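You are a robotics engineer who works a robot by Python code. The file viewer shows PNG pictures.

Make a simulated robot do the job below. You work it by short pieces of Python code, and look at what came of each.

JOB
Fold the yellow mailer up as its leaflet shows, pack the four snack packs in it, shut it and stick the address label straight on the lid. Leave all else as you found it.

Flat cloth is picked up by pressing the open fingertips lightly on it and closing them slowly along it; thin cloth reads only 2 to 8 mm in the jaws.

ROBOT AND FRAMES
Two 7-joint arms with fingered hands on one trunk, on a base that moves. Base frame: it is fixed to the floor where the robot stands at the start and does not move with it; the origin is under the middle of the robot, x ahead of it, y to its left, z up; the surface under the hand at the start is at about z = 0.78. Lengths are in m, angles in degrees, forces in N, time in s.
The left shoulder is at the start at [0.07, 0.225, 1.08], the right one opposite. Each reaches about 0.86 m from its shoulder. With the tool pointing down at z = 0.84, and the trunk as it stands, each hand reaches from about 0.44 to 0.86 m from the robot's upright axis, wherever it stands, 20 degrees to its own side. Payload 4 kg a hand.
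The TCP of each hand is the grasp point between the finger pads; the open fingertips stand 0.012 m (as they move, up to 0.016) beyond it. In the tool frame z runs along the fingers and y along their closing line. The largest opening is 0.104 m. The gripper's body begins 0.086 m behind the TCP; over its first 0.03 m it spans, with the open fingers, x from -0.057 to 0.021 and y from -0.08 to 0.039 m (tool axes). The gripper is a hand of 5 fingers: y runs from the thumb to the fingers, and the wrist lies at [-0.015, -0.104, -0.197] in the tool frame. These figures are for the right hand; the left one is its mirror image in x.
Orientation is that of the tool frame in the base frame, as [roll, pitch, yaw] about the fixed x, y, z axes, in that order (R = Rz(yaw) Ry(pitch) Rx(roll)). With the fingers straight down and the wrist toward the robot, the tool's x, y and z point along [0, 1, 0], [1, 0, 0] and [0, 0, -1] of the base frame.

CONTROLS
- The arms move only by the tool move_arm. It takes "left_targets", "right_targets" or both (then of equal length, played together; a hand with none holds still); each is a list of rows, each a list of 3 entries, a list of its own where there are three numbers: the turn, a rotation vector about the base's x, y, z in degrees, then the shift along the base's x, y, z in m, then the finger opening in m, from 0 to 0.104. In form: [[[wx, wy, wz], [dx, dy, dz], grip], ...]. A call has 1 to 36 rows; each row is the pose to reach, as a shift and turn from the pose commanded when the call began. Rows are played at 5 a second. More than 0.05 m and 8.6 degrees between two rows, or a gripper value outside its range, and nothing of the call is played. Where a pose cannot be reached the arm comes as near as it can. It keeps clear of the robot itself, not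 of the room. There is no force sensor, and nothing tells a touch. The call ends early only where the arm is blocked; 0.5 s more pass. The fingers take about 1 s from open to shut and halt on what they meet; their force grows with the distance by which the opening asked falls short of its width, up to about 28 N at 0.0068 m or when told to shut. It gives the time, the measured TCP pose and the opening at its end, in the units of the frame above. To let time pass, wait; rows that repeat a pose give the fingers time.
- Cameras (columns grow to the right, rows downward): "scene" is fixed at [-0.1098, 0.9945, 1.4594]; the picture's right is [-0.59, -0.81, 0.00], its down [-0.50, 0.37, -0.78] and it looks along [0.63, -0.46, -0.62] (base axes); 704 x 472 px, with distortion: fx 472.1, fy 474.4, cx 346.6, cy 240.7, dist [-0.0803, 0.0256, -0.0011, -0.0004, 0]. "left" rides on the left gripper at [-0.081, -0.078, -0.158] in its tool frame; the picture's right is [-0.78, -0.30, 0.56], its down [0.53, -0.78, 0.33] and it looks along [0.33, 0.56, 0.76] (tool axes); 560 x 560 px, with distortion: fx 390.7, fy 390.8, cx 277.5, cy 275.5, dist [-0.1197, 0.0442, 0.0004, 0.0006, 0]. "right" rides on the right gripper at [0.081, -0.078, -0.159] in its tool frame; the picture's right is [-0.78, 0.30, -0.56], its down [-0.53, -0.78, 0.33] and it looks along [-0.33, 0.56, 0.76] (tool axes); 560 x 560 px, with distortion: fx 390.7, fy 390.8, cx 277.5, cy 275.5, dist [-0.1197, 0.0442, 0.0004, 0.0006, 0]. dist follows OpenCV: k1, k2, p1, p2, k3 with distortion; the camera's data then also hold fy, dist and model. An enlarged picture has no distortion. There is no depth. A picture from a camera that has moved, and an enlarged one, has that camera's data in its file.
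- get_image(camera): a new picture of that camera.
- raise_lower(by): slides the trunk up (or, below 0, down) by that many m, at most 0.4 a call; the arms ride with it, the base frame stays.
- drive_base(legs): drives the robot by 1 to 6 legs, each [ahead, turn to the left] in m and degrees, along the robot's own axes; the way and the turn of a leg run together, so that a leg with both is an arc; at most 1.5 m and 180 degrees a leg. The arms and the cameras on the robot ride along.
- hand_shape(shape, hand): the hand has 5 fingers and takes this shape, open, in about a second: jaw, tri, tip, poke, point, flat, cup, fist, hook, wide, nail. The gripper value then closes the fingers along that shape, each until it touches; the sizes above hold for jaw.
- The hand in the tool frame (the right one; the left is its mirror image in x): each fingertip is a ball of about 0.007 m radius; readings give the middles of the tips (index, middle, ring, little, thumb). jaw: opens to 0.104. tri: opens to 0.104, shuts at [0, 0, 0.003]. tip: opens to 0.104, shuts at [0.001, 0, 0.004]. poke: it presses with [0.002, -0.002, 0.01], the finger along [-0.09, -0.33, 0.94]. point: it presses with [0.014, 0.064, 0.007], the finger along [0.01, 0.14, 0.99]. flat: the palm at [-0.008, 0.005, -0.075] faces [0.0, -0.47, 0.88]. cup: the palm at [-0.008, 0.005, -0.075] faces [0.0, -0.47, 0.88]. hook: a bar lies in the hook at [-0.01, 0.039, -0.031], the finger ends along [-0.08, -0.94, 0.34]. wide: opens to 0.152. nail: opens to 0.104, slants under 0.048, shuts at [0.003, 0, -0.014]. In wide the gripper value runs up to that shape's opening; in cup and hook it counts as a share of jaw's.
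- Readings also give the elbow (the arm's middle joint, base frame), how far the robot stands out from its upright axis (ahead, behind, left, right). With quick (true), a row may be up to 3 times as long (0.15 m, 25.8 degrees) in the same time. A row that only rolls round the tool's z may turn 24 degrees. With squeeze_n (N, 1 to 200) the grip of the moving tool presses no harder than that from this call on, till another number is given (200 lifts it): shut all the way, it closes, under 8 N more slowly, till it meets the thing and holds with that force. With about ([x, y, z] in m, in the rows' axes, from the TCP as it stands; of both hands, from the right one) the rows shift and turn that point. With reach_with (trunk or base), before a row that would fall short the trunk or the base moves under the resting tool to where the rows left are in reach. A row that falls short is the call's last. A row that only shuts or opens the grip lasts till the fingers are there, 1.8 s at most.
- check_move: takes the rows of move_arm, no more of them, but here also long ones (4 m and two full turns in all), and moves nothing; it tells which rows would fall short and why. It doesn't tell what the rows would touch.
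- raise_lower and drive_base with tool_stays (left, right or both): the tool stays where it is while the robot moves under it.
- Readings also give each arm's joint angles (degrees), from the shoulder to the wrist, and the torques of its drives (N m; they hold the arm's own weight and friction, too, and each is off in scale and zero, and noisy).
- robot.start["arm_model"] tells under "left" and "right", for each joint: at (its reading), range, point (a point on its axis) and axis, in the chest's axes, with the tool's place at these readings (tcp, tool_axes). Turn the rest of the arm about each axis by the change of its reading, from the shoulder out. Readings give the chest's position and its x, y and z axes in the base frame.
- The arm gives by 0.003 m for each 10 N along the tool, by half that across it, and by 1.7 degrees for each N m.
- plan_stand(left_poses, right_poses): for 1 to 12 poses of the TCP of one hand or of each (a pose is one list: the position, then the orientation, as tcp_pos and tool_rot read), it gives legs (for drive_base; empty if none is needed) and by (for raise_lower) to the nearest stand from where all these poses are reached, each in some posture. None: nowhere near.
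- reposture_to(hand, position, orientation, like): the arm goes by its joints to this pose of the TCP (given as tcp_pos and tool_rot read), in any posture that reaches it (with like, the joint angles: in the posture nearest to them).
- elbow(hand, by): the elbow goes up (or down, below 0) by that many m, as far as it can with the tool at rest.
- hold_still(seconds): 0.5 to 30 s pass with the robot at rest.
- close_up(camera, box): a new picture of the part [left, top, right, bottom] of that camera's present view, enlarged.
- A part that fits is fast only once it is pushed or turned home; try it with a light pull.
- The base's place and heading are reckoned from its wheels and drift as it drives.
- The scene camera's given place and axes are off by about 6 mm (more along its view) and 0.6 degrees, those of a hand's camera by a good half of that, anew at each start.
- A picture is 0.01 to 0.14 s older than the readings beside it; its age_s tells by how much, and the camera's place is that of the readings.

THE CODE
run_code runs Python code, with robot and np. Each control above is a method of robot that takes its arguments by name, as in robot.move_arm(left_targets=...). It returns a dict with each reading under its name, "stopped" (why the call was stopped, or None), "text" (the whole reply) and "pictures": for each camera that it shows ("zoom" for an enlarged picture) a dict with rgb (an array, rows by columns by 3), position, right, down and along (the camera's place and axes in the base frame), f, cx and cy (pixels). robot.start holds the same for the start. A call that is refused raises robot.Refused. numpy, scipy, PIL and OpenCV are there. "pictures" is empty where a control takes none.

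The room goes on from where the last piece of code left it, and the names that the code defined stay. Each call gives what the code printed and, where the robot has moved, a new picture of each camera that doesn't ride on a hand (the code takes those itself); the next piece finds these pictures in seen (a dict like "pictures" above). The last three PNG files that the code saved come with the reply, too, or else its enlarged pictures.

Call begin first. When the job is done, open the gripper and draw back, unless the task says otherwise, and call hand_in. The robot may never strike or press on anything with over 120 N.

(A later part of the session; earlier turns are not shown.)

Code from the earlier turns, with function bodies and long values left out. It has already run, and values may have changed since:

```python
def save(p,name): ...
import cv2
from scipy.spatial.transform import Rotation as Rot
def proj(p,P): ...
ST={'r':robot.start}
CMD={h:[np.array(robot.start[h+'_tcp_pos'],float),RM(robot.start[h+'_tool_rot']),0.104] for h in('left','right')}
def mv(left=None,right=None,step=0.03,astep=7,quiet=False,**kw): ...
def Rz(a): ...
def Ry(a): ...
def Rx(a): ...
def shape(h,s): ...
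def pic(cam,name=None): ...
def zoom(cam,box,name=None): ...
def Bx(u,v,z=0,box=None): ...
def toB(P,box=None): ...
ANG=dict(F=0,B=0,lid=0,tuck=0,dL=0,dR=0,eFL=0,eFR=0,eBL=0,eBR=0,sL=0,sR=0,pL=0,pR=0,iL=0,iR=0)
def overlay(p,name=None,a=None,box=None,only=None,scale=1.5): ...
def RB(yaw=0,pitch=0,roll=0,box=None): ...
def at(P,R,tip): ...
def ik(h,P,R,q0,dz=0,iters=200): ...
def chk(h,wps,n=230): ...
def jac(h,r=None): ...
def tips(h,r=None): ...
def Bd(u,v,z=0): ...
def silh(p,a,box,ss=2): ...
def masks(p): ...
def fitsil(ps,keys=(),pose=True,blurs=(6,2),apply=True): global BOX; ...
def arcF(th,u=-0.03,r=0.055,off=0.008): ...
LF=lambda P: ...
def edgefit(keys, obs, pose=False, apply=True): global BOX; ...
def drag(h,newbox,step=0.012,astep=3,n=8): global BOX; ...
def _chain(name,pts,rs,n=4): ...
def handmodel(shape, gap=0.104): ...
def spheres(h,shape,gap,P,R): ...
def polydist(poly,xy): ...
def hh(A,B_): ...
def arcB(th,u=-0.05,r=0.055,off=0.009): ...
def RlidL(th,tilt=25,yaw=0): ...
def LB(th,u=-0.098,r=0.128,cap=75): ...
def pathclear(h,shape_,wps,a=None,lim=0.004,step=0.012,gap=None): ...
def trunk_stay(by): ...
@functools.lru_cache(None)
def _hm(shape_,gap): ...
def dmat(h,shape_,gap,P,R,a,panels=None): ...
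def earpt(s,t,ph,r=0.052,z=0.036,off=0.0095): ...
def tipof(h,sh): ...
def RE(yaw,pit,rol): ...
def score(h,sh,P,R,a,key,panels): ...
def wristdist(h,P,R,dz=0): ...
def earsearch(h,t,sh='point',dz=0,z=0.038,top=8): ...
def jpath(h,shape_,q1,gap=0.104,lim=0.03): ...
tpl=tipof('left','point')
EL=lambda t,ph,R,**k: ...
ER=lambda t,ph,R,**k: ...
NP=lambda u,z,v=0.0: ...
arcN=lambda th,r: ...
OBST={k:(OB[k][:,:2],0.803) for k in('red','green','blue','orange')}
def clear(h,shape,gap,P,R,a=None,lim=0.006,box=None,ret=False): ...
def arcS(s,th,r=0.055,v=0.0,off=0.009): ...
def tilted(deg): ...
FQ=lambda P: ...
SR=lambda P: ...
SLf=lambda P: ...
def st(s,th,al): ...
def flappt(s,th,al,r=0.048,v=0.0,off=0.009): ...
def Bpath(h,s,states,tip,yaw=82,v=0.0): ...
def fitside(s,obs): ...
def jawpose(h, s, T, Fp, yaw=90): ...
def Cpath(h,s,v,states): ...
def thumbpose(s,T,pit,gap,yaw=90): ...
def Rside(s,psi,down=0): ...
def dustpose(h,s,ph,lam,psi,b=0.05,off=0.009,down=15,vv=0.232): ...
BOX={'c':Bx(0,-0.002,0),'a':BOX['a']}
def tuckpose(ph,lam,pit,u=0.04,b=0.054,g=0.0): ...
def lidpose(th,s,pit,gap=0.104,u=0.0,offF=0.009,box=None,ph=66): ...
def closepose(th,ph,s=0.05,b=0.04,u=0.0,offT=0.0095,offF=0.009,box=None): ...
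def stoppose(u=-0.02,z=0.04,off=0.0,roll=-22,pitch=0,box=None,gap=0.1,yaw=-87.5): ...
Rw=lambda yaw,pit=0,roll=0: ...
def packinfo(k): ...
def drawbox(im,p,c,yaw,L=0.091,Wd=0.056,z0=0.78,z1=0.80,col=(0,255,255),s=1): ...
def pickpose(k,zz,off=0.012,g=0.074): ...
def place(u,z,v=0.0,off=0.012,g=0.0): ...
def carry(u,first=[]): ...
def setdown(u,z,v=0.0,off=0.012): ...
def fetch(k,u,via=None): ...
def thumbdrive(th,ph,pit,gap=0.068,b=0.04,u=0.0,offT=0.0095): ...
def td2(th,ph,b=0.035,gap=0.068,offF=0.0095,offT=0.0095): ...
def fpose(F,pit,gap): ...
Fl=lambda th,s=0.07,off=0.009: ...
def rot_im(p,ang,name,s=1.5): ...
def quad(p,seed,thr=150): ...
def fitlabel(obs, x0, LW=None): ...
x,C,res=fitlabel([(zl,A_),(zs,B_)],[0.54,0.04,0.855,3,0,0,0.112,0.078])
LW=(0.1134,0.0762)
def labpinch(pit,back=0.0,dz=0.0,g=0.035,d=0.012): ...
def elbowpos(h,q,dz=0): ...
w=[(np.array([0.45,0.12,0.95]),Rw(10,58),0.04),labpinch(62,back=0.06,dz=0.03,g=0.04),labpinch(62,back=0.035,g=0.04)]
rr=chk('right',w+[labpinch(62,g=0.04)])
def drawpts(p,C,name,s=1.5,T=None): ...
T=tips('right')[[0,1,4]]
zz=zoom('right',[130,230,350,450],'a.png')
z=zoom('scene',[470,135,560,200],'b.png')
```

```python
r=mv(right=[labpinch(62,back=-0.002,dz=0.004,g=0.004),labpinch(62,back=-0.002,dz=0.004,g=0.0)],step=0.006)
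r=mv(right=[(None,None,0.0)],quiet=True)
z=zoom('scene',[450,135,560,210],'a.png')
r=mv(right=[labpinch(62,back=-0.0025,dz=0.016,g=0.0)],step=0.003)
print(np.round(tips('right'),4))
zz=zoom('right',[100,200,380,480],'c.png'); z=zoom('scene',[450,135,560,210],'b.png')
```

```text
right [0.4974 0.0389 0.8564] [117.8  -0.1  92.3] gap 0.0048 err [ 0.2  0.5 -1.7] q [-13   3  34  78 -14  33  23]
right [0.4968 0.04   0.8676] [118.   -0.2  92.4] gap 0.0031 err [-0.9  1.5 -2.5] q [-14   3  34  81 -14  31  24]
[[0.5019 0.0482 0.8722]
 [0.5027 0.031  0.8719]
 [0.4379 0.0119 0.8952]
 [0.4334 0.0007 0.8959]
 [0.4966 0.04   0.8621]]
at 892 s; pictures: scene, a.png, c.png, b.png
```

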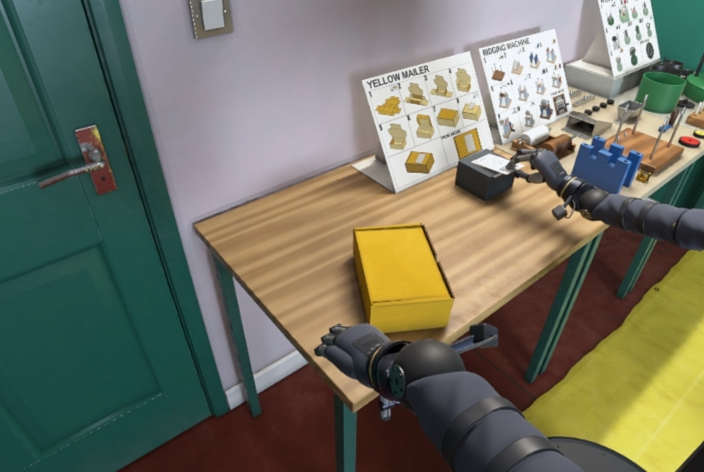

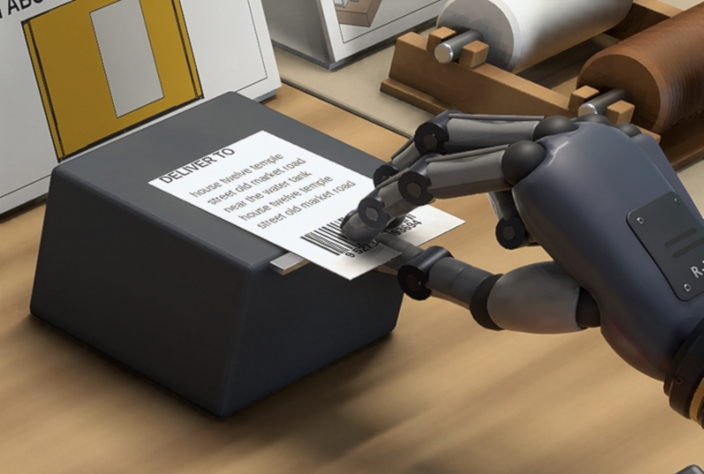

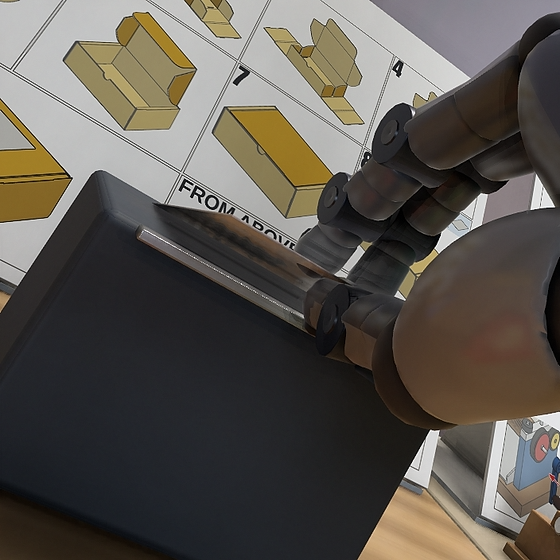

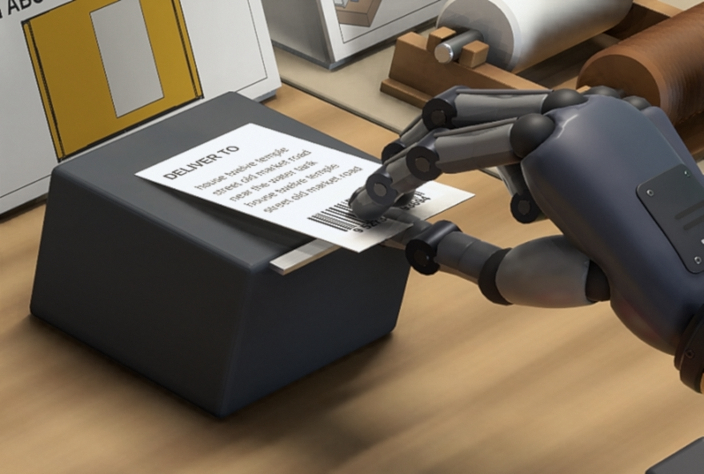

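```python
r=mv(right=[labpinch(62,back=-0.005,dz=0.035,g=0.0),labpinch(62,back=-0.010,dz=0.06,g=0.0),labpinch(62,back=-0.008,dz=0.085,g=0.0)],step=0.006)
print(np.round(tips('right'),4))
zz=pic('right','c.png'); z=zoom('scene',[455,100,565,190],'b.png')
```

```text
right [0.5013 0.0407 0.9372] [118.1  -0.1  92.2] gap 0.0013 err [-1.9  2.  -1.9] q [-18   4  33  97 -13  18  27]
[[0.5063 0.0497 0.9405]
 [0.507  0.0328 0.9407]
 [0.4424 0.0129 0.965 ]
 [0.4378 0.0017 0.9657]
 [0.5011 0.0407 0.9317]]
at 895 s; pictures: scene, c.png, b.png
```

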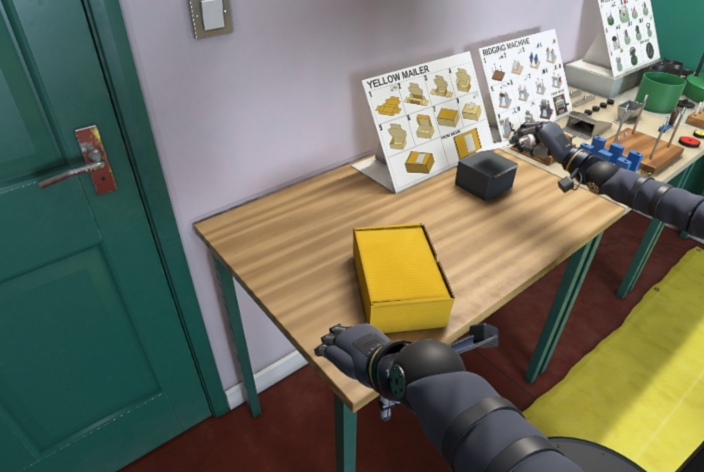

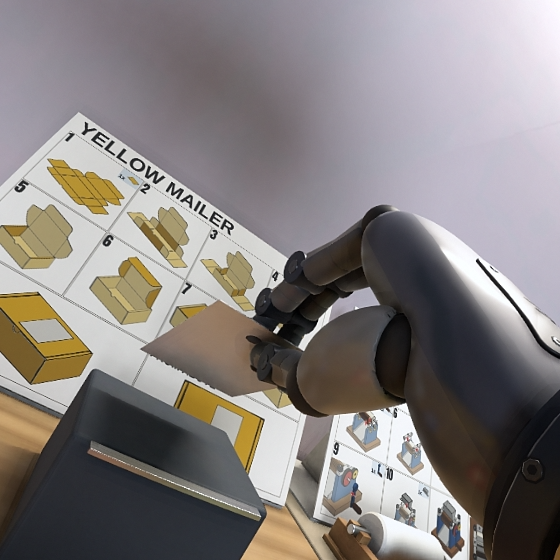

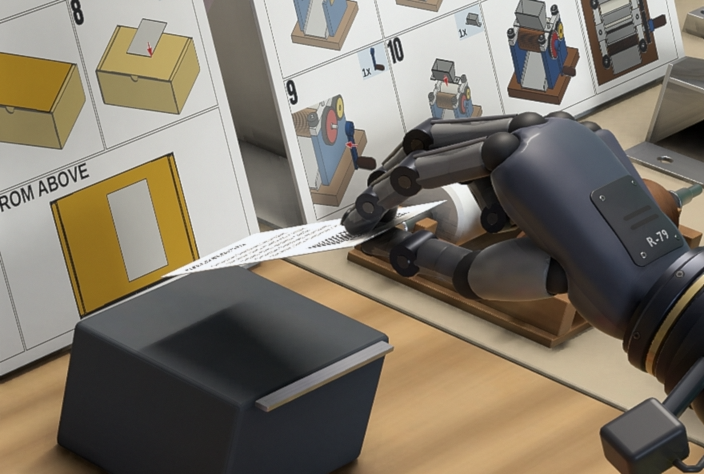

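```python
xl,Cl,res=fitlabel([(zz,[(140,348),(232,396),None,(217,301)]),(z,[(165,275),(262,232),(446,201),(335,250)])],[0.54,0.04,0.91,2,32,0],LW=LW); print(xl,Cl,res)
def inhand(xl):
    r=ST['r']; P=np.array(r['right_tcp_pos']); R=Rot.from_euler('xyz',r['right_tool_rot'],degrees=True)
    Rl=Rz(xl[3])*Ry(xl[4])*Rx(xl[5]); return R.inv().apply(xl[:3]-P), R.inv()*Rl
pin_,Rin=inhand(xl); print(pin_,Rin.as_matrix().round(3))
zz2=zoom('right',[120,260,340,420],'a.png')
drawpts(z,Cl,'b.png')
```

```text
[ 0.5414  0.0449  0.9142  1.2854 28.8673 -0.67  ] [[0.59   0.0841 0.8865]
 [0.5922 0.008  0.8873]
 [0.4929 0.0057 0.942 ]
 [0.4907 0.0819 0.9412]] [-0.2  1.4  1.5  1.9 -3.6 -1.4 -2.7 -0.6 -1.4 -1.   0.1  0.   4.4 -1.2]
[ 0.0027 -0.0013  0.0464] [[-0.015  1.     0.006]
 [-0.013 -0.006  1.   ]
 [ 1.     0.015  0.014]]
at 895 s; pictures: a.png, b.png
```

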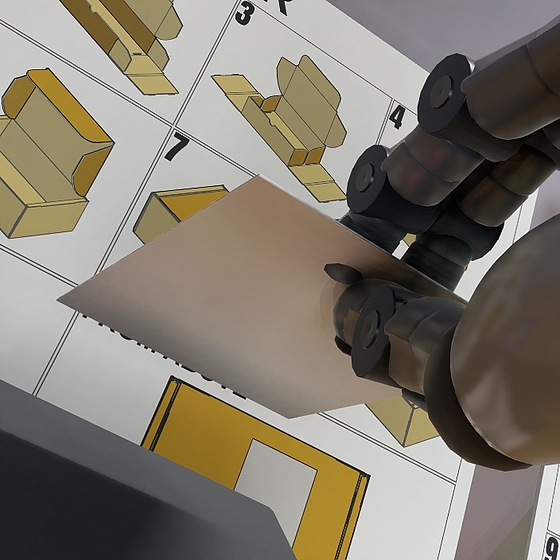

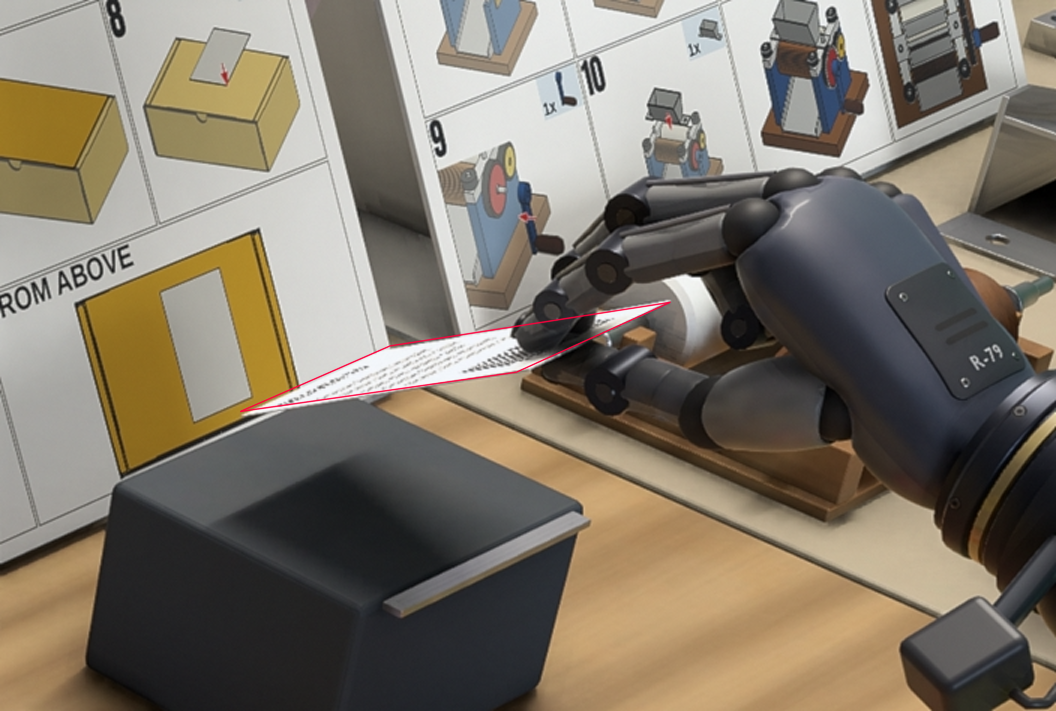

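```python
OBST.pop('label',None)
UL,VF=0.019,0.0587
def labtarget(tau,h,du=0,dv=0,dyaw=0):
    Rl=Rz(BOX['a']+dyaw)*Ry(tau); E=Bx(UL+du,VF+dv,0.072+h); return E-Rl.apply([LW[0]/2,0,0]),Rl
def handfor(c,Rl,g=0.0):
    R=Rl*Rin.inv(); return (c-R.apply(pin_),R,g)
def pinpose(u,v,z,yaw=-90,pitch=20,roll=0):
    R=RB(yaw,pitch,roll); return (at(Bx(u,v,z+0.007),R,tpl),R,0.104)
print(tpl)
H=handfor(*labtarget(22,0.025)); print(np.round(toB(H[0]),4))
for tau,h in((22,0.025),(22,0),(20,0)):
    H_=handfor(*labtarget(tau,h)); print(clear('right','tri',0.0,H_[0],H_[1],lim=0.03))
for yaw,pit,roll in((-90,15,0),(-90,15,-15),(-75,15,-10),(-90,5,-15)):
    Pn=pinpose(UL,0.045,0.078,yaw,pit,roll); q,e=ik('left',Pn[0],Pn[1],np.array([40,20,-50,60,80,-50,-30.]))
    H_=handfor(*labtarget(22,0)); print(yaw,pit,roll,np.round(q),round(e,1),clear('left','point',0.104,Pn[0],Pn[1],lim=0.015),hh(('point',0.104,Pn[0],Pn[1]),('tri',0.0,H_[0],H_[1])))
w=[(np.array([0.48,0.12,0.96]),Rw(15,65),0.0),(np.array([0.43,0.33,0.95]),Rw(50,68),0.0),handfor(*labtarget(22,0.05)),H]
rr=chk('right',w)
if 'every row' in rr['text']: r=mv(right=w,step=0.02,astep=5); print(r['right_elbow'])
z=zoom('scene',[335,190,485,335],'a.png'); zz=pic('right','b.png')
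```

```text
[-0.0135  0.064   0.    ]
[ 0.0223 -0.0366  0.1362]

thumb1-F:20 thumb1-lid:21 thumb1-tuck:22
thumb1-F:15 thumb1-lid:17 thumb1-tuck:17
-90 15 0 [ 34.  21. -52.  75.  62. -36. -30.] 0.0 indexT-lid:4 index1/indexT 63
-90 15 -15 [ 38.  17. -46.  60.  86. -47. -47.] 0.0 indexT-lid:4 middle2-lid:14 middle2-B:14 index2/indexT 67
-75 15 -10 [ 27.  18. -44.  79.  50. -38. -12.] 0.0 indexT-lid:4 thumbT/indexT 59
-90 5 -15 [ 43.  17. -53.  61.  78. -52. -33.] 0.0 indexT-lid:4 index2/indexT 67
right every row is in reach
right [0.4007 0.4559 0.9174] [111.   -0.5 152.2] gap 0.0013 err [-2.   1.4 -0.7] q [ -1  14 -17  80 -22  37  36]
[0.0849, 0.0612, 0.9885]
at 900 s; pictures: scene, a.png, b.png
```

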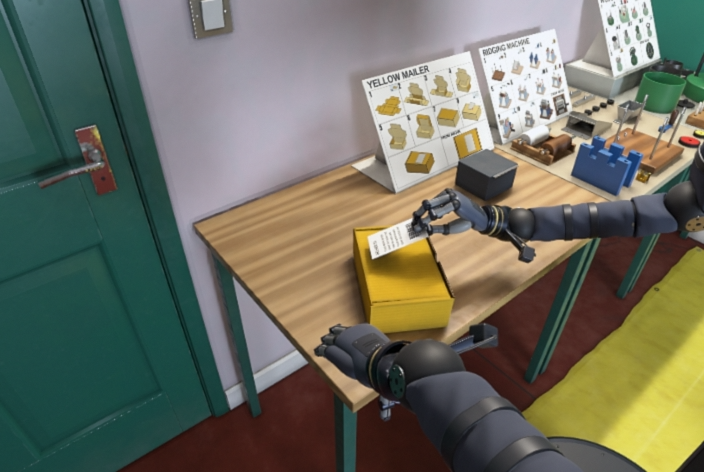

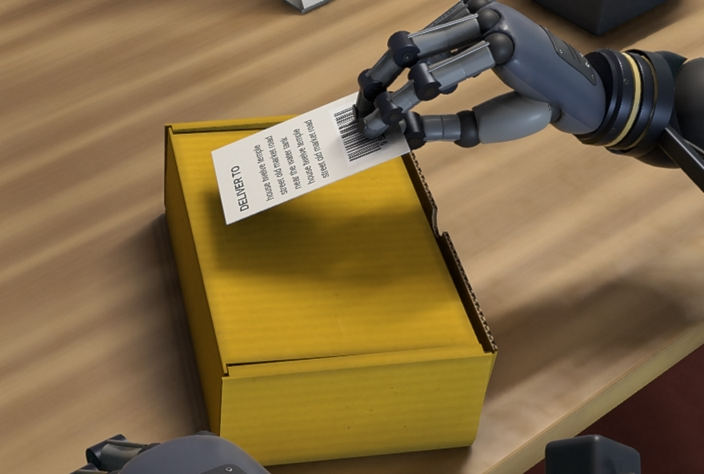

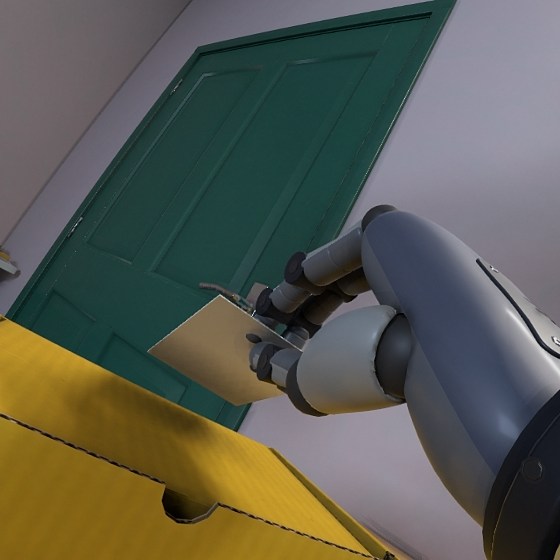

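```python
qs=[(210,148),(362,93),(412,151),(227,225)]
x1,C1,res=fitlabel([(zz,[(148,351),(238,405),None,(220,294)]),(z,[(227,225),(210,148),None,(412,151)])],np.r_[labtarget(22,0.025)[0],61,22,0],LW=LW); print(x1,res,[np.round(toB(c),4) for c in C1])
shape('left','point')
Pn=pinpose(UL-0.03,0.075,0.135,-85,15,-5)
w=[(np.array([0.27,0.68,0.96]),Rw(-20,12,-5),0.104),Pn]; pathclear('left','point',w,lim=0.02); rr=chk('left',w)
print(hh(('point',0.104,Pn[0],Pn[1]),('tri',0.0,*CMD['right'][:2])))
if 'every row' in rr['text']: r=mv(left=w,step=0.025)
pl=pic('left','a.png'); z=zoom('scene',[335,190,485,335],'b.png'); zz=pic('right','c.png')
```

```text
[ 0.4201  0.49    0.9006 61.1464 22.6602  2.814 ] [-1.6  0.2  0.  -0.  -0.4  0.5  0.2 -1.5  0.5 -0.2 -0.6 -0.5] [array([-0.0169,  0.0563,  0.0986]), array([0.0592, 0.0543, 0.0952]), array([ 0.0584, -0.0504,  0.1389]), array([-0.0177, -0.0483,  0.1423])]
left path 22 clear
left every row is in reach
indexT/indexT 94
left [0.3742 0.6061 0.9083] [165.3   4.9  65.6] gap 0.0 err [-1.1  0.8  2.1] q [ 45  34 -64  84  71 -33 -15]
at 904 s; pictures: scene, a.png, b.png, c.png
```

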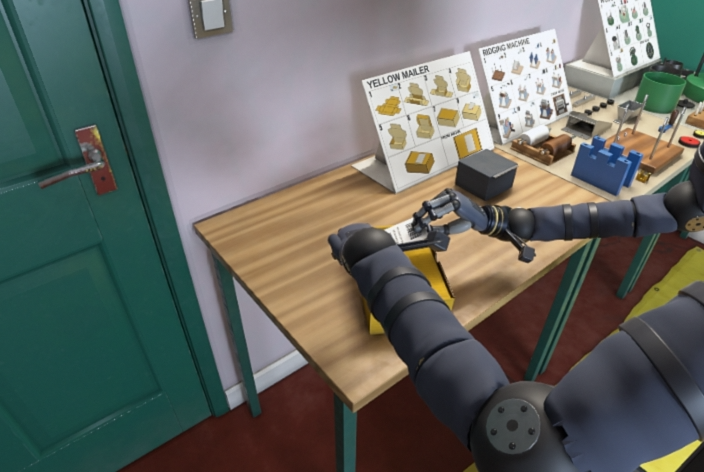

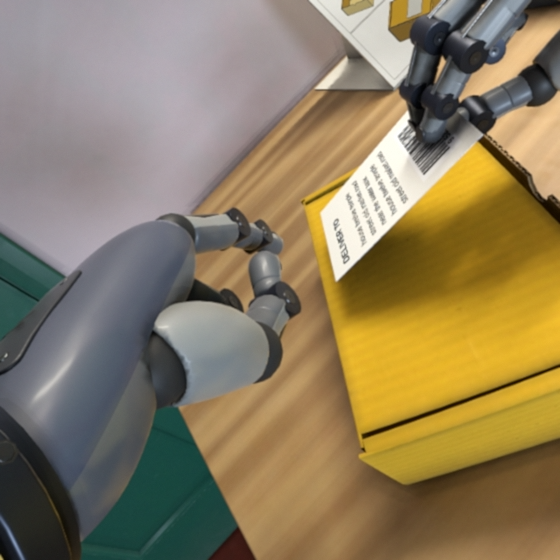

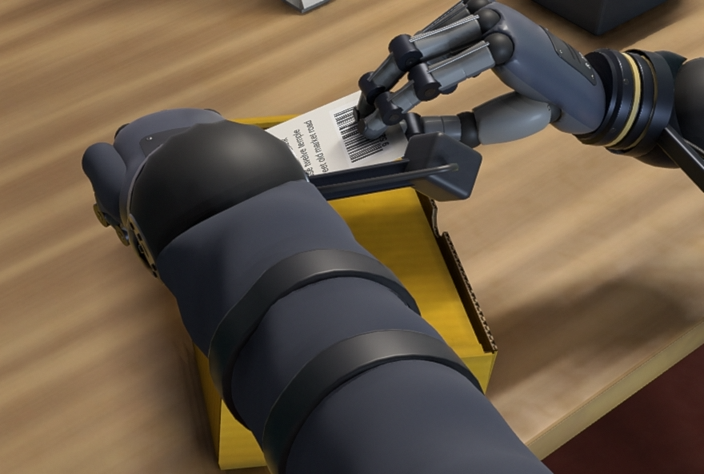

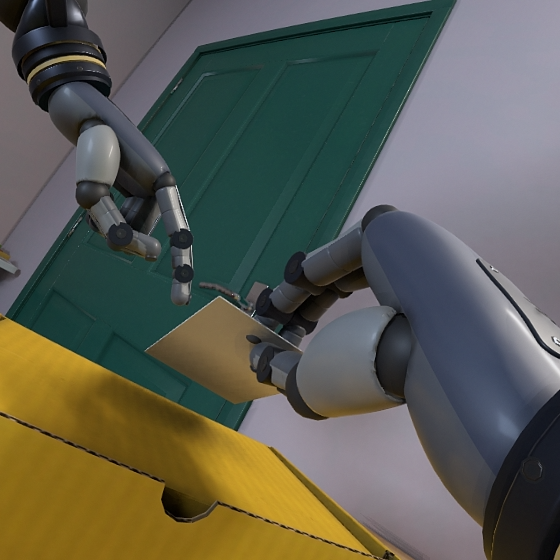

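```python
zl2=zoom('left',[280,80,520,320],'a.png')
ANG.update(lid=92,tuck=88)
im=overlay(pl,'b.png',only=['lid','F','sL','sR','base'])
x2,C2,res=fitlabel([(zz,[(145,351),(237,405),None,(220,296)]),(pl,[(336,282),(320,213),None,(483,135)])],x1,LW=LW); print(x2,res,[np.round(toB(c),4) for c in C2])
drawpts(zl2,C2,'c.png')
```

```text
[ 0.4203  0.491   0.8991 61.8218 22.9091  3.1317] [-1.3  0.6 -1.5  0.6 -1.   0.3 -0.9 -1.4 -0.6 -1.4  0.  -1.1] [array([-0.0178,  0.0568,  0.0971]), array([0.0583, 0.0554, 0.0933]), array([ 0.0587, -0.049 ,  0.1374]), array([-0.0174, -0.0477,  0.1412])]
at 904 s; pictures: a.png, b.png, c.png
```

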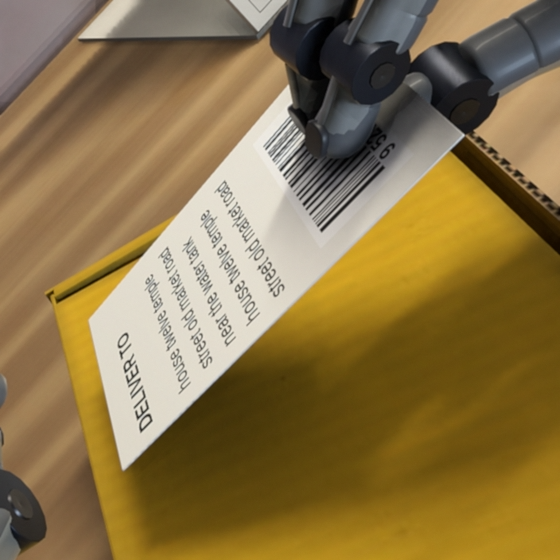

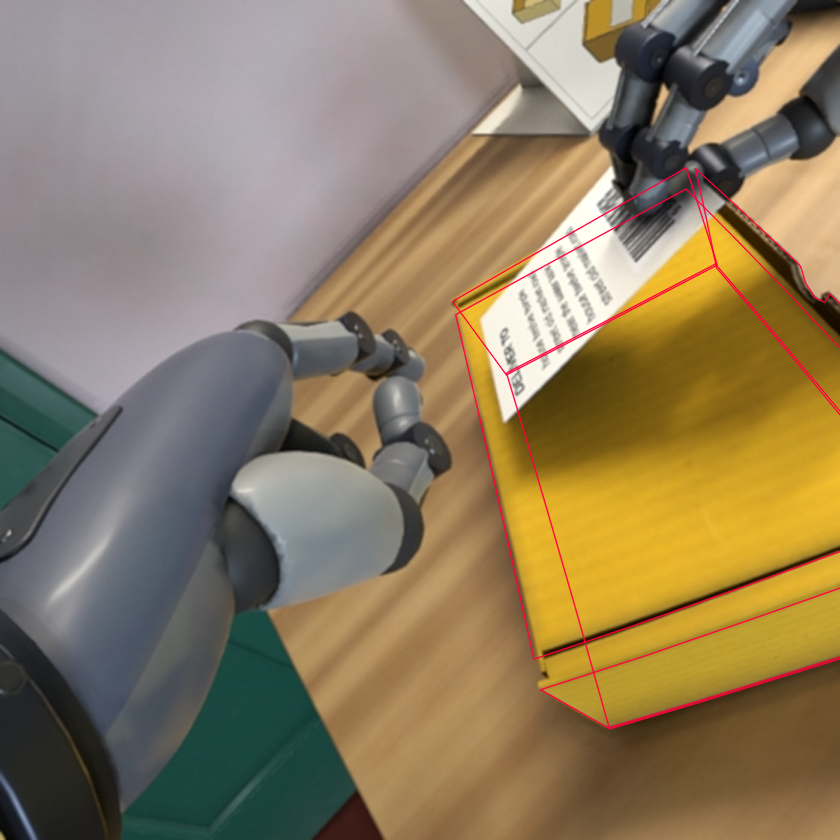

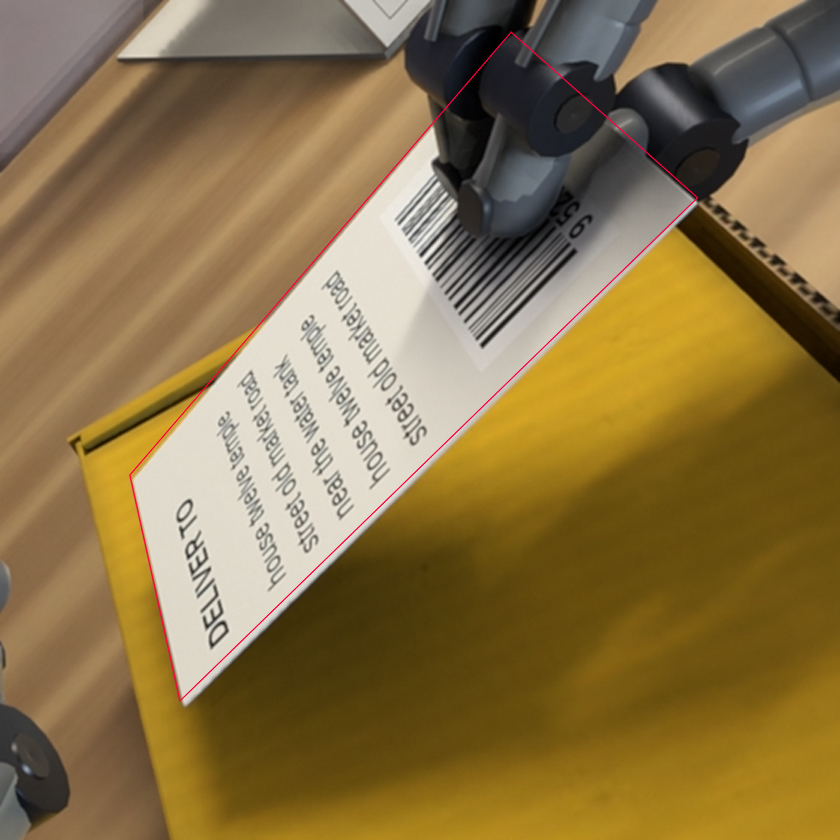

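```python
pin_,Rin=inhand(x2); print(pin_)
H=handfor(*labtarget(20,0.004)); rr=chk('right',[H]); print(clear('right','tri',0.0,H[0],H[1],lim=0.03))
Pn=pinpose(UL,0.052,0.10,-85,15,-5); print(hh(('point',0.104,Pn[0],Pn[1]),('tri',0.0,H[0],H[1])))
r=mv(right=[H],step=0.005,astep=1.5)
r=mv(left=[Pn],step=0.012)
pl=pic('left','a.png'); zz=pic('right','c.png'); zl2=zoom('left',[220,100,480,360],'b.png')
print(np.round([toB(t) for t in tips('left')[:1]],4), np.round([toB(t) for t in tips('right')[[0,1,4]]],4))
```

```text
[-0.0009 -0.0021  0.044 ]
right every row is in reach
thumb1-F:17 thumb1-lid:22 thumb1-tuck:22
thumbT/indexT 67
right [0.3987 0.4582 0.8931] [108.4   2.4 153.2] gap 0.0004 err [-1.   1.1  0. ] q [  2  11 -17  70 -22  47  31]
left [0.3905 0.5699 0.8712] [165.    4.9  65.1] gap 0.0 err [-0.3 -0.9  0. ] q [ 44  28 -67  77  68 -29 -15]
[[0.0185 0.0507 0.1067]] [[ 0.0092 -0.0311  0.1149]
 [ 0.025  -0.0318  0.1155]
 [ 0.0173 -0.0348  0.1055]]
at 908 s; pictures: scene, a.png, c.png, b.png
```

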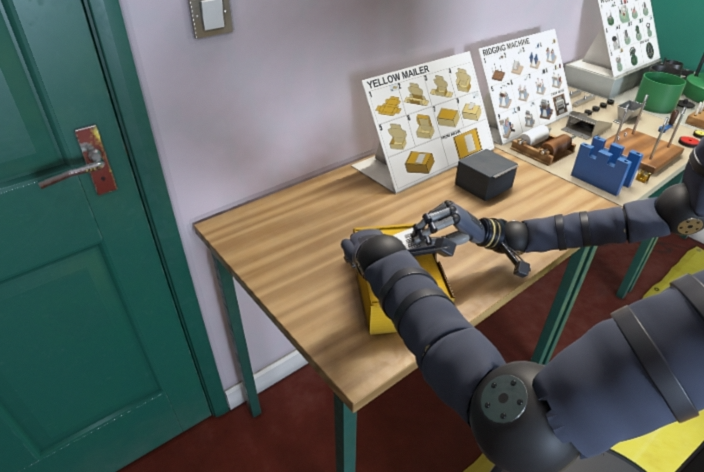

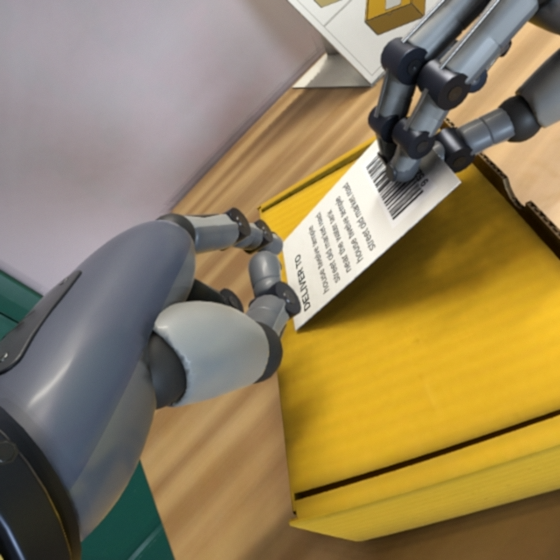

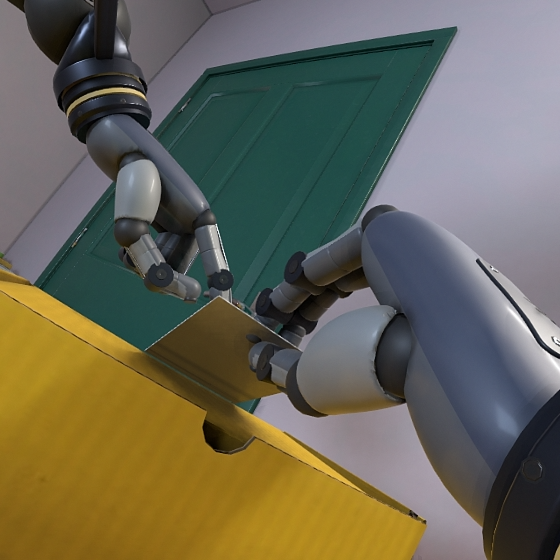

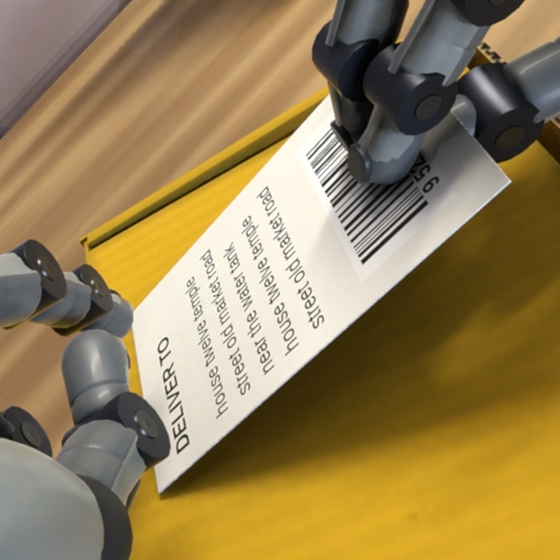

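```python
zr=zoom('right',[120,280,310,440],'a.png')
x3,C3,res=fitlabel([(zz,[(144,350),(235,404),None,(218,296)]),(zl2,[(160,494),(132,309),None,(511,182)])],np.r_[labtarget(20,0.004)[0],61,20,0],LW=LW); print(x3,res,[np.round(toB(c),4) for c in C3])
overlay(pl,'b.png',only=['lid','F','sL','sR','base']); overlay(zz,'c.png',only=['lid','F','sL','sR','base'])
```

```text
[ 0.4168  0.4925  0.8749 61.3822 20.159   0.0565] [-1.3  0.6 -0.4  0.6 -1.1 -0.2 -0.9 -1.7 -1.   0.1  0.5 -1.1] [array([-0.0213,  0.0569,  0.0735]), array([0.0549, 0.0566, 0.0735]), array([ 0.0545, -0.0499,  0.1125]), array([-0.0217, -0.0496,  0.1126])]
at 908 s; pictures: a.png, b.png, c.png
```

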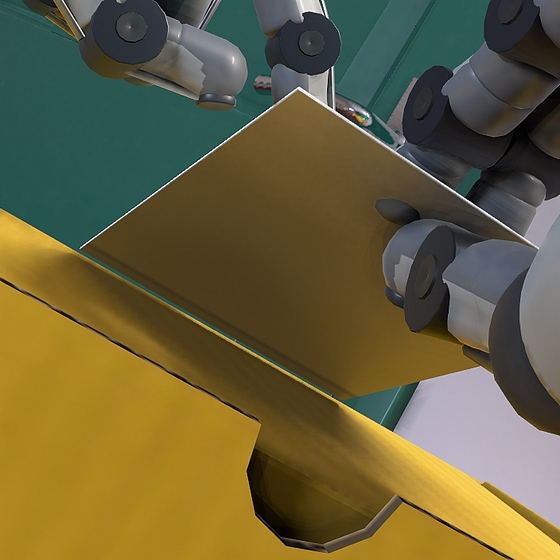

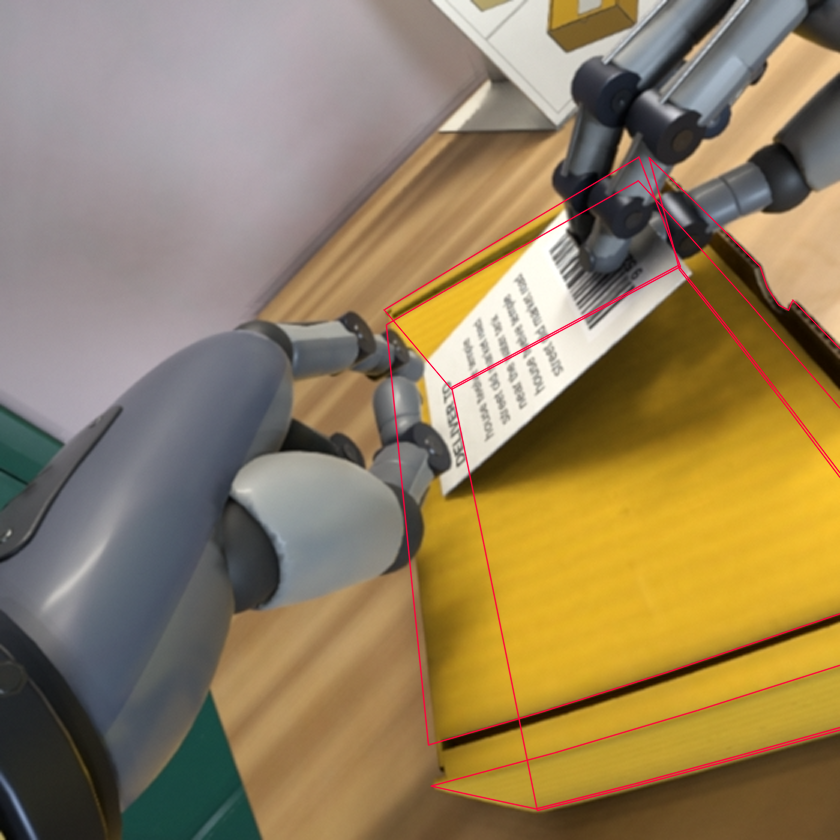

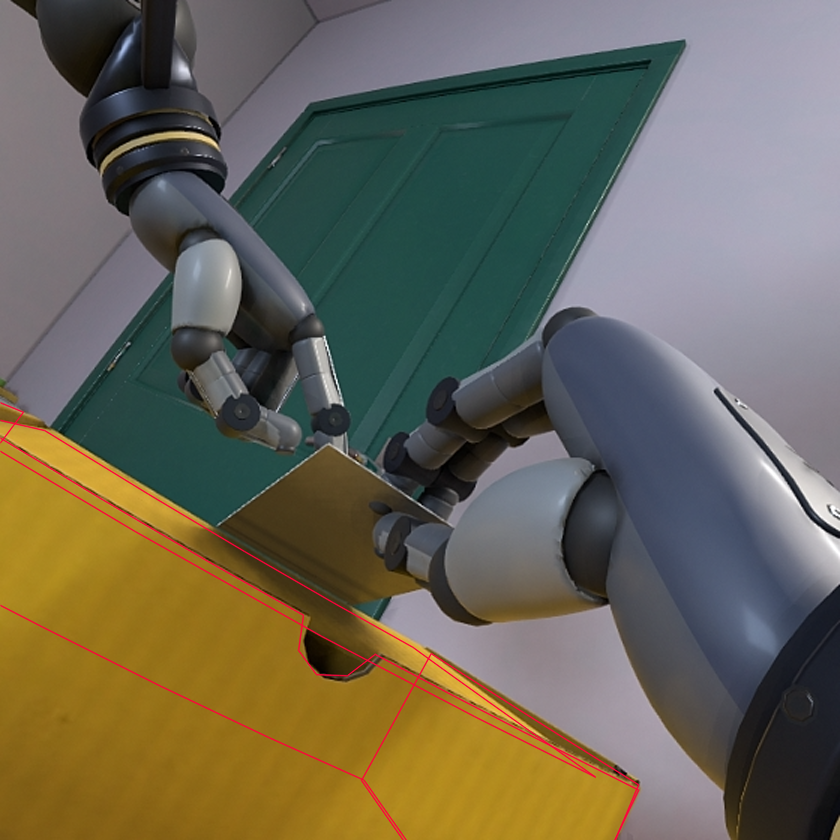

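```python
P,R,g=CMD['right']
r=mv(right=[(P+Bd(0.002,0.0005,0)+[0,0,-0.0018],R,0.0)],step=0.002)
r=mv(left=[pinpose(UL,0.049,0.082,-85,15,-5)],step=0.008,quiet=True)
r=mv(left=[pinpose(UL,0.049,0.0735,-85,15,-5)],step=0.002)
print(np.round([toB(t) for t in tips('left')[:1]],4), np.round([toB(t) for t in tips('right')[[0,1,4]]],4), ST['r']['left_fingertips'][0])
zr=zoom('right',[120,280,310,440],'a.png'); zl2=zoom('left',[200,80,480,360],'b.png')
```

```text
right [0.4011 0.4572 0.8887] [108.6   2.4 153.1] gap 0.0011 err [-0.6  0.7 -2.6] q [  2  11 -17  69 -22  48  31]
left [0.388  0.5686 0.8465] [164.5   4.9  65.2] gap 0.0 err [-1.4  0.4  1.8] q [ 42  26 -67  74  71 -26 -20]
[[0.0172 0.0488 0.0833]] [[ 0.0114 -0.0311  0.1111]
 [ 0.0267 -0.0311  0.1111]
 [ 0.0195 -0.0347  0.1017]] [-0.0134, 0.0639, -0.0006]
at 911 s; pictures: scene, a.png, b.png
```

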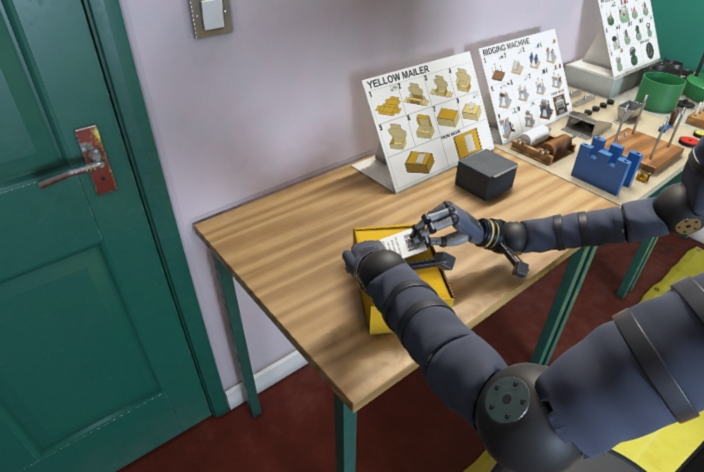

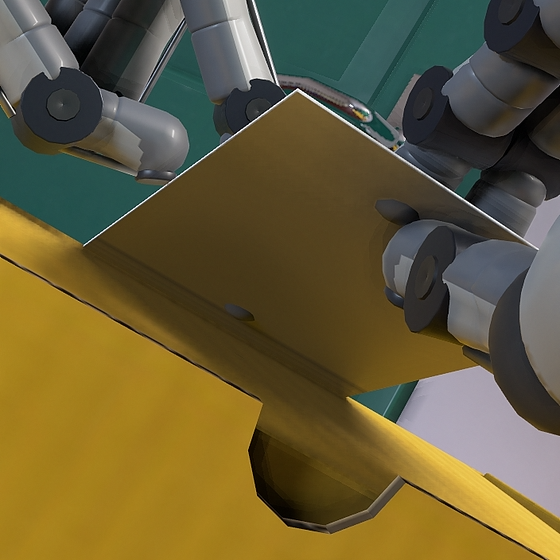

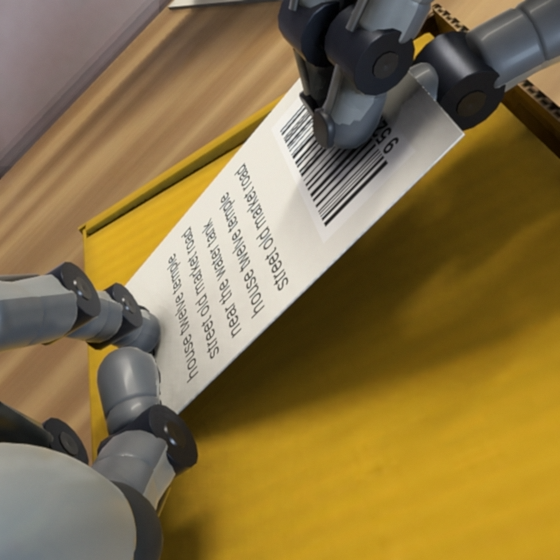

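```python
P0,R0,g=CMD['right']
def thumbat(v,z,pit,gap,u=0.0198):
    R=RB(1.0,pit); return (at(Bx(u,v,z+0.0015),R,[0,-(gap/2+0.0078),0.003]),R,gap)
T0=P0+R0.apply([0,-0.0078,0.003])
w=[(at(T0,R0,[0,-(g_/2+0.0078),0.003]),R0,g_) for g_ in (0.005,0.01,0.015,0.02)]
w2=[thumbat(-0.0345,0.092,66,0.02),thumbat(-0.036,0.0835,60,0.02)]
print(np.round(toB(T0),4),clear('right','tri',0.02,*w2[-1][:2],lim=0.01),hh(('point',0.104,*CMD['left'][:2]),('tri',0.02,*w2[-1][:2])))
r=mv(right=w,step=0.004)
zoom('left',[200,80,480,360],'c.png')
r=mv(right=w2,left=[pinpose(UL,0.049,0.0728,-85,15,-5),pinpose(UL,0.049,0.072,-85,15,-5)],step=0.003,astep=2)
print(np.round([toB(t) for t in tips('left')[:1]],4), np.round([toB(t) for t in tips('right')[[0,1,4]]],4), ST['r']['left_fingertips'][0])
zr=zoom('right',[110,260,330,480],'a.png'); zl2=zoom('left',[200,80,500,380],'b.png')
```

```text
[ 0.0208 -0.0349  0.101 ] thumbT-lid:7 thumbT/indexT 55
right [0.4021 0.4595 0.8985] [108.5   2.3 153.3] gap 0.0233 err [-0.7 -0.  -2.2] q [  2  12 -17  71 -22  46  31]
left [0.3896 0.5683 0.8449] [164.5   4.9  65. ] gap 0.0 err [0.2 0.1 1.7] q [ 42  26 -68  73  72 -26 -20]
right [0.4017 0.4607 0.8811] [119.9   0.2 152.5] gap 0.0196 err [-2.  -1.1 -2.7] q [  1  16 -22  79 -24  29  38]
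[[0.0167 0.0488 0.0809]] [[ 0.0103 -0.02    0.1119]
 [ 0.0267 -0.0203  0.1128]
 [ 0.0185 -0.0384  0.0818]] [-0.0135, 0.0617, -0.0003]
at 914 s; pictures: scene, c.png, a.png, b.png
```

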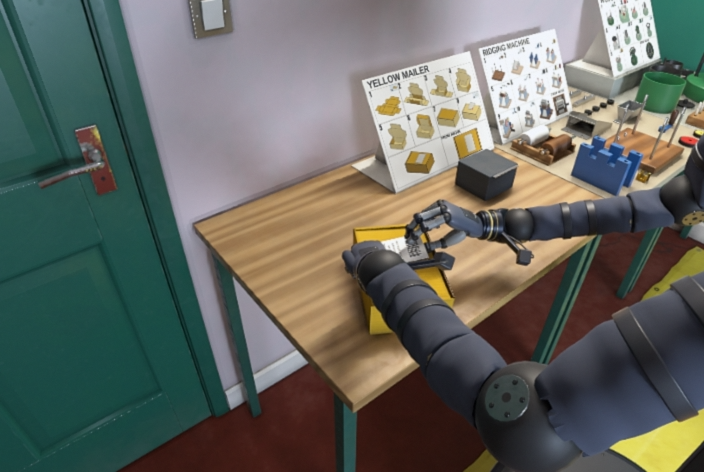

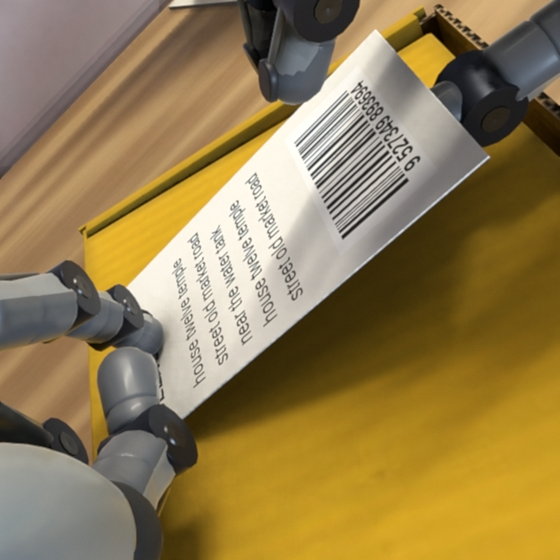

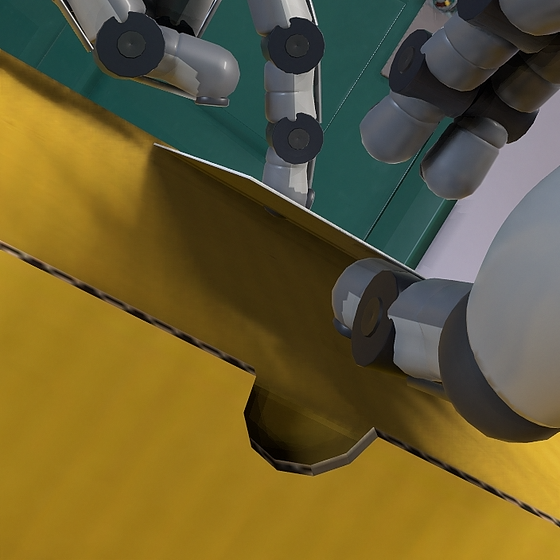

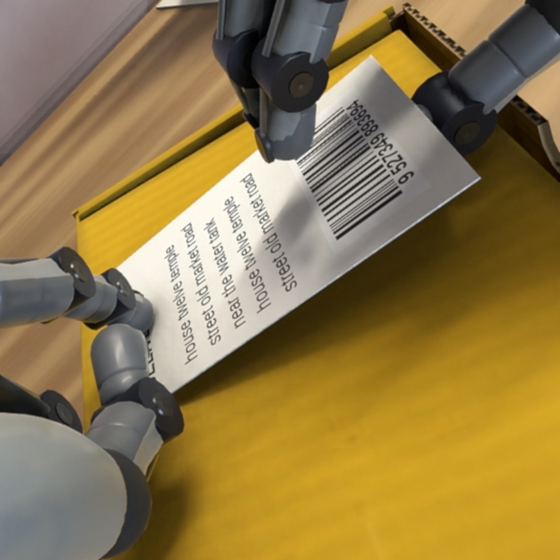

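```python
x4,C4,res=fitlabel([(zr,[(153,145),None,None,(262,182)]),(zl2,[None,(114,268),(371,55),(482,180)])],np.r_[labtarget(11,0.0)[0],61,11,0],LW=LW); print(x4,res,[np.round(toB(c),4) for c in C4])
im=overlay(zl2,None,only=['lid']); 
uv=(proj(zl2,C4)+0.5)*1.5-0.5; cv2.polylines(im,[np.round(uv*16).astype(np.int32)],True,(0,200,255),1,cv2.LINE_AA,4); save(im,'a.png')
```

```text
[ 0.4194  0.4907  0.8619 61.4428  9.3835  1.0387] [ 0.5  0.6 -2.   0.5 -1.2  1.1  0.9 -0.3 -0.7 -1.9] [array([-0.0181,  0.0593,  0.0715]), array([0.0581, 0.0589, 0.0701]), array([ 0.0577, -0.053 ,  0.0886]), array([-0.0184, -0.0526,  0.09  ])]
at 914 s; pictures: a.png
```

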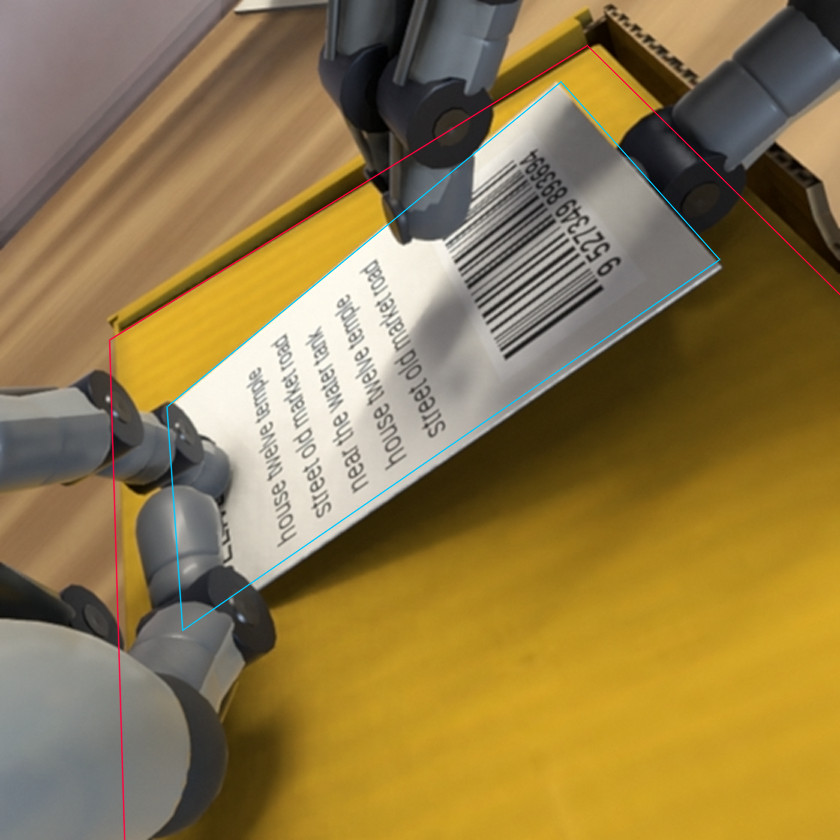

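```python
P,R,g=CMD['right']
r=mv(right=[(P+Bd(0,-0.028,0)+[0,0,0.001],R,g)],step=0.003)
zoom('left',[200,80,500,380],'c.png')
r=mv(right=[(P+Bd(0,-0.07,0)+[0,0,0.03],R,g)],step=0.012)
print(np.round([toB(t) for t in tips('left')[:1]],4))
zr=pic('right','a.png'); zl2=zoom('left',[200,80,500,380],'b.png')
```

```text
right [0.3894 0.4373 0.8827] [119.9   0.2 152.5] gap 0.0217 err [-0.9  0.1 -2.1] q [ -3  19 -20  83 -23  30  38]
right [0.3694 0.4012 0.9119] [120.    0.1 152.6] gap 0.0217 err [-1.   1.  -1.9] q [-10  24 -18  94 -23  27  42]
[[0.0161 0.0496 0.0801]]
at 918 s; pictures: scene, c.png, a.png, b.png
```

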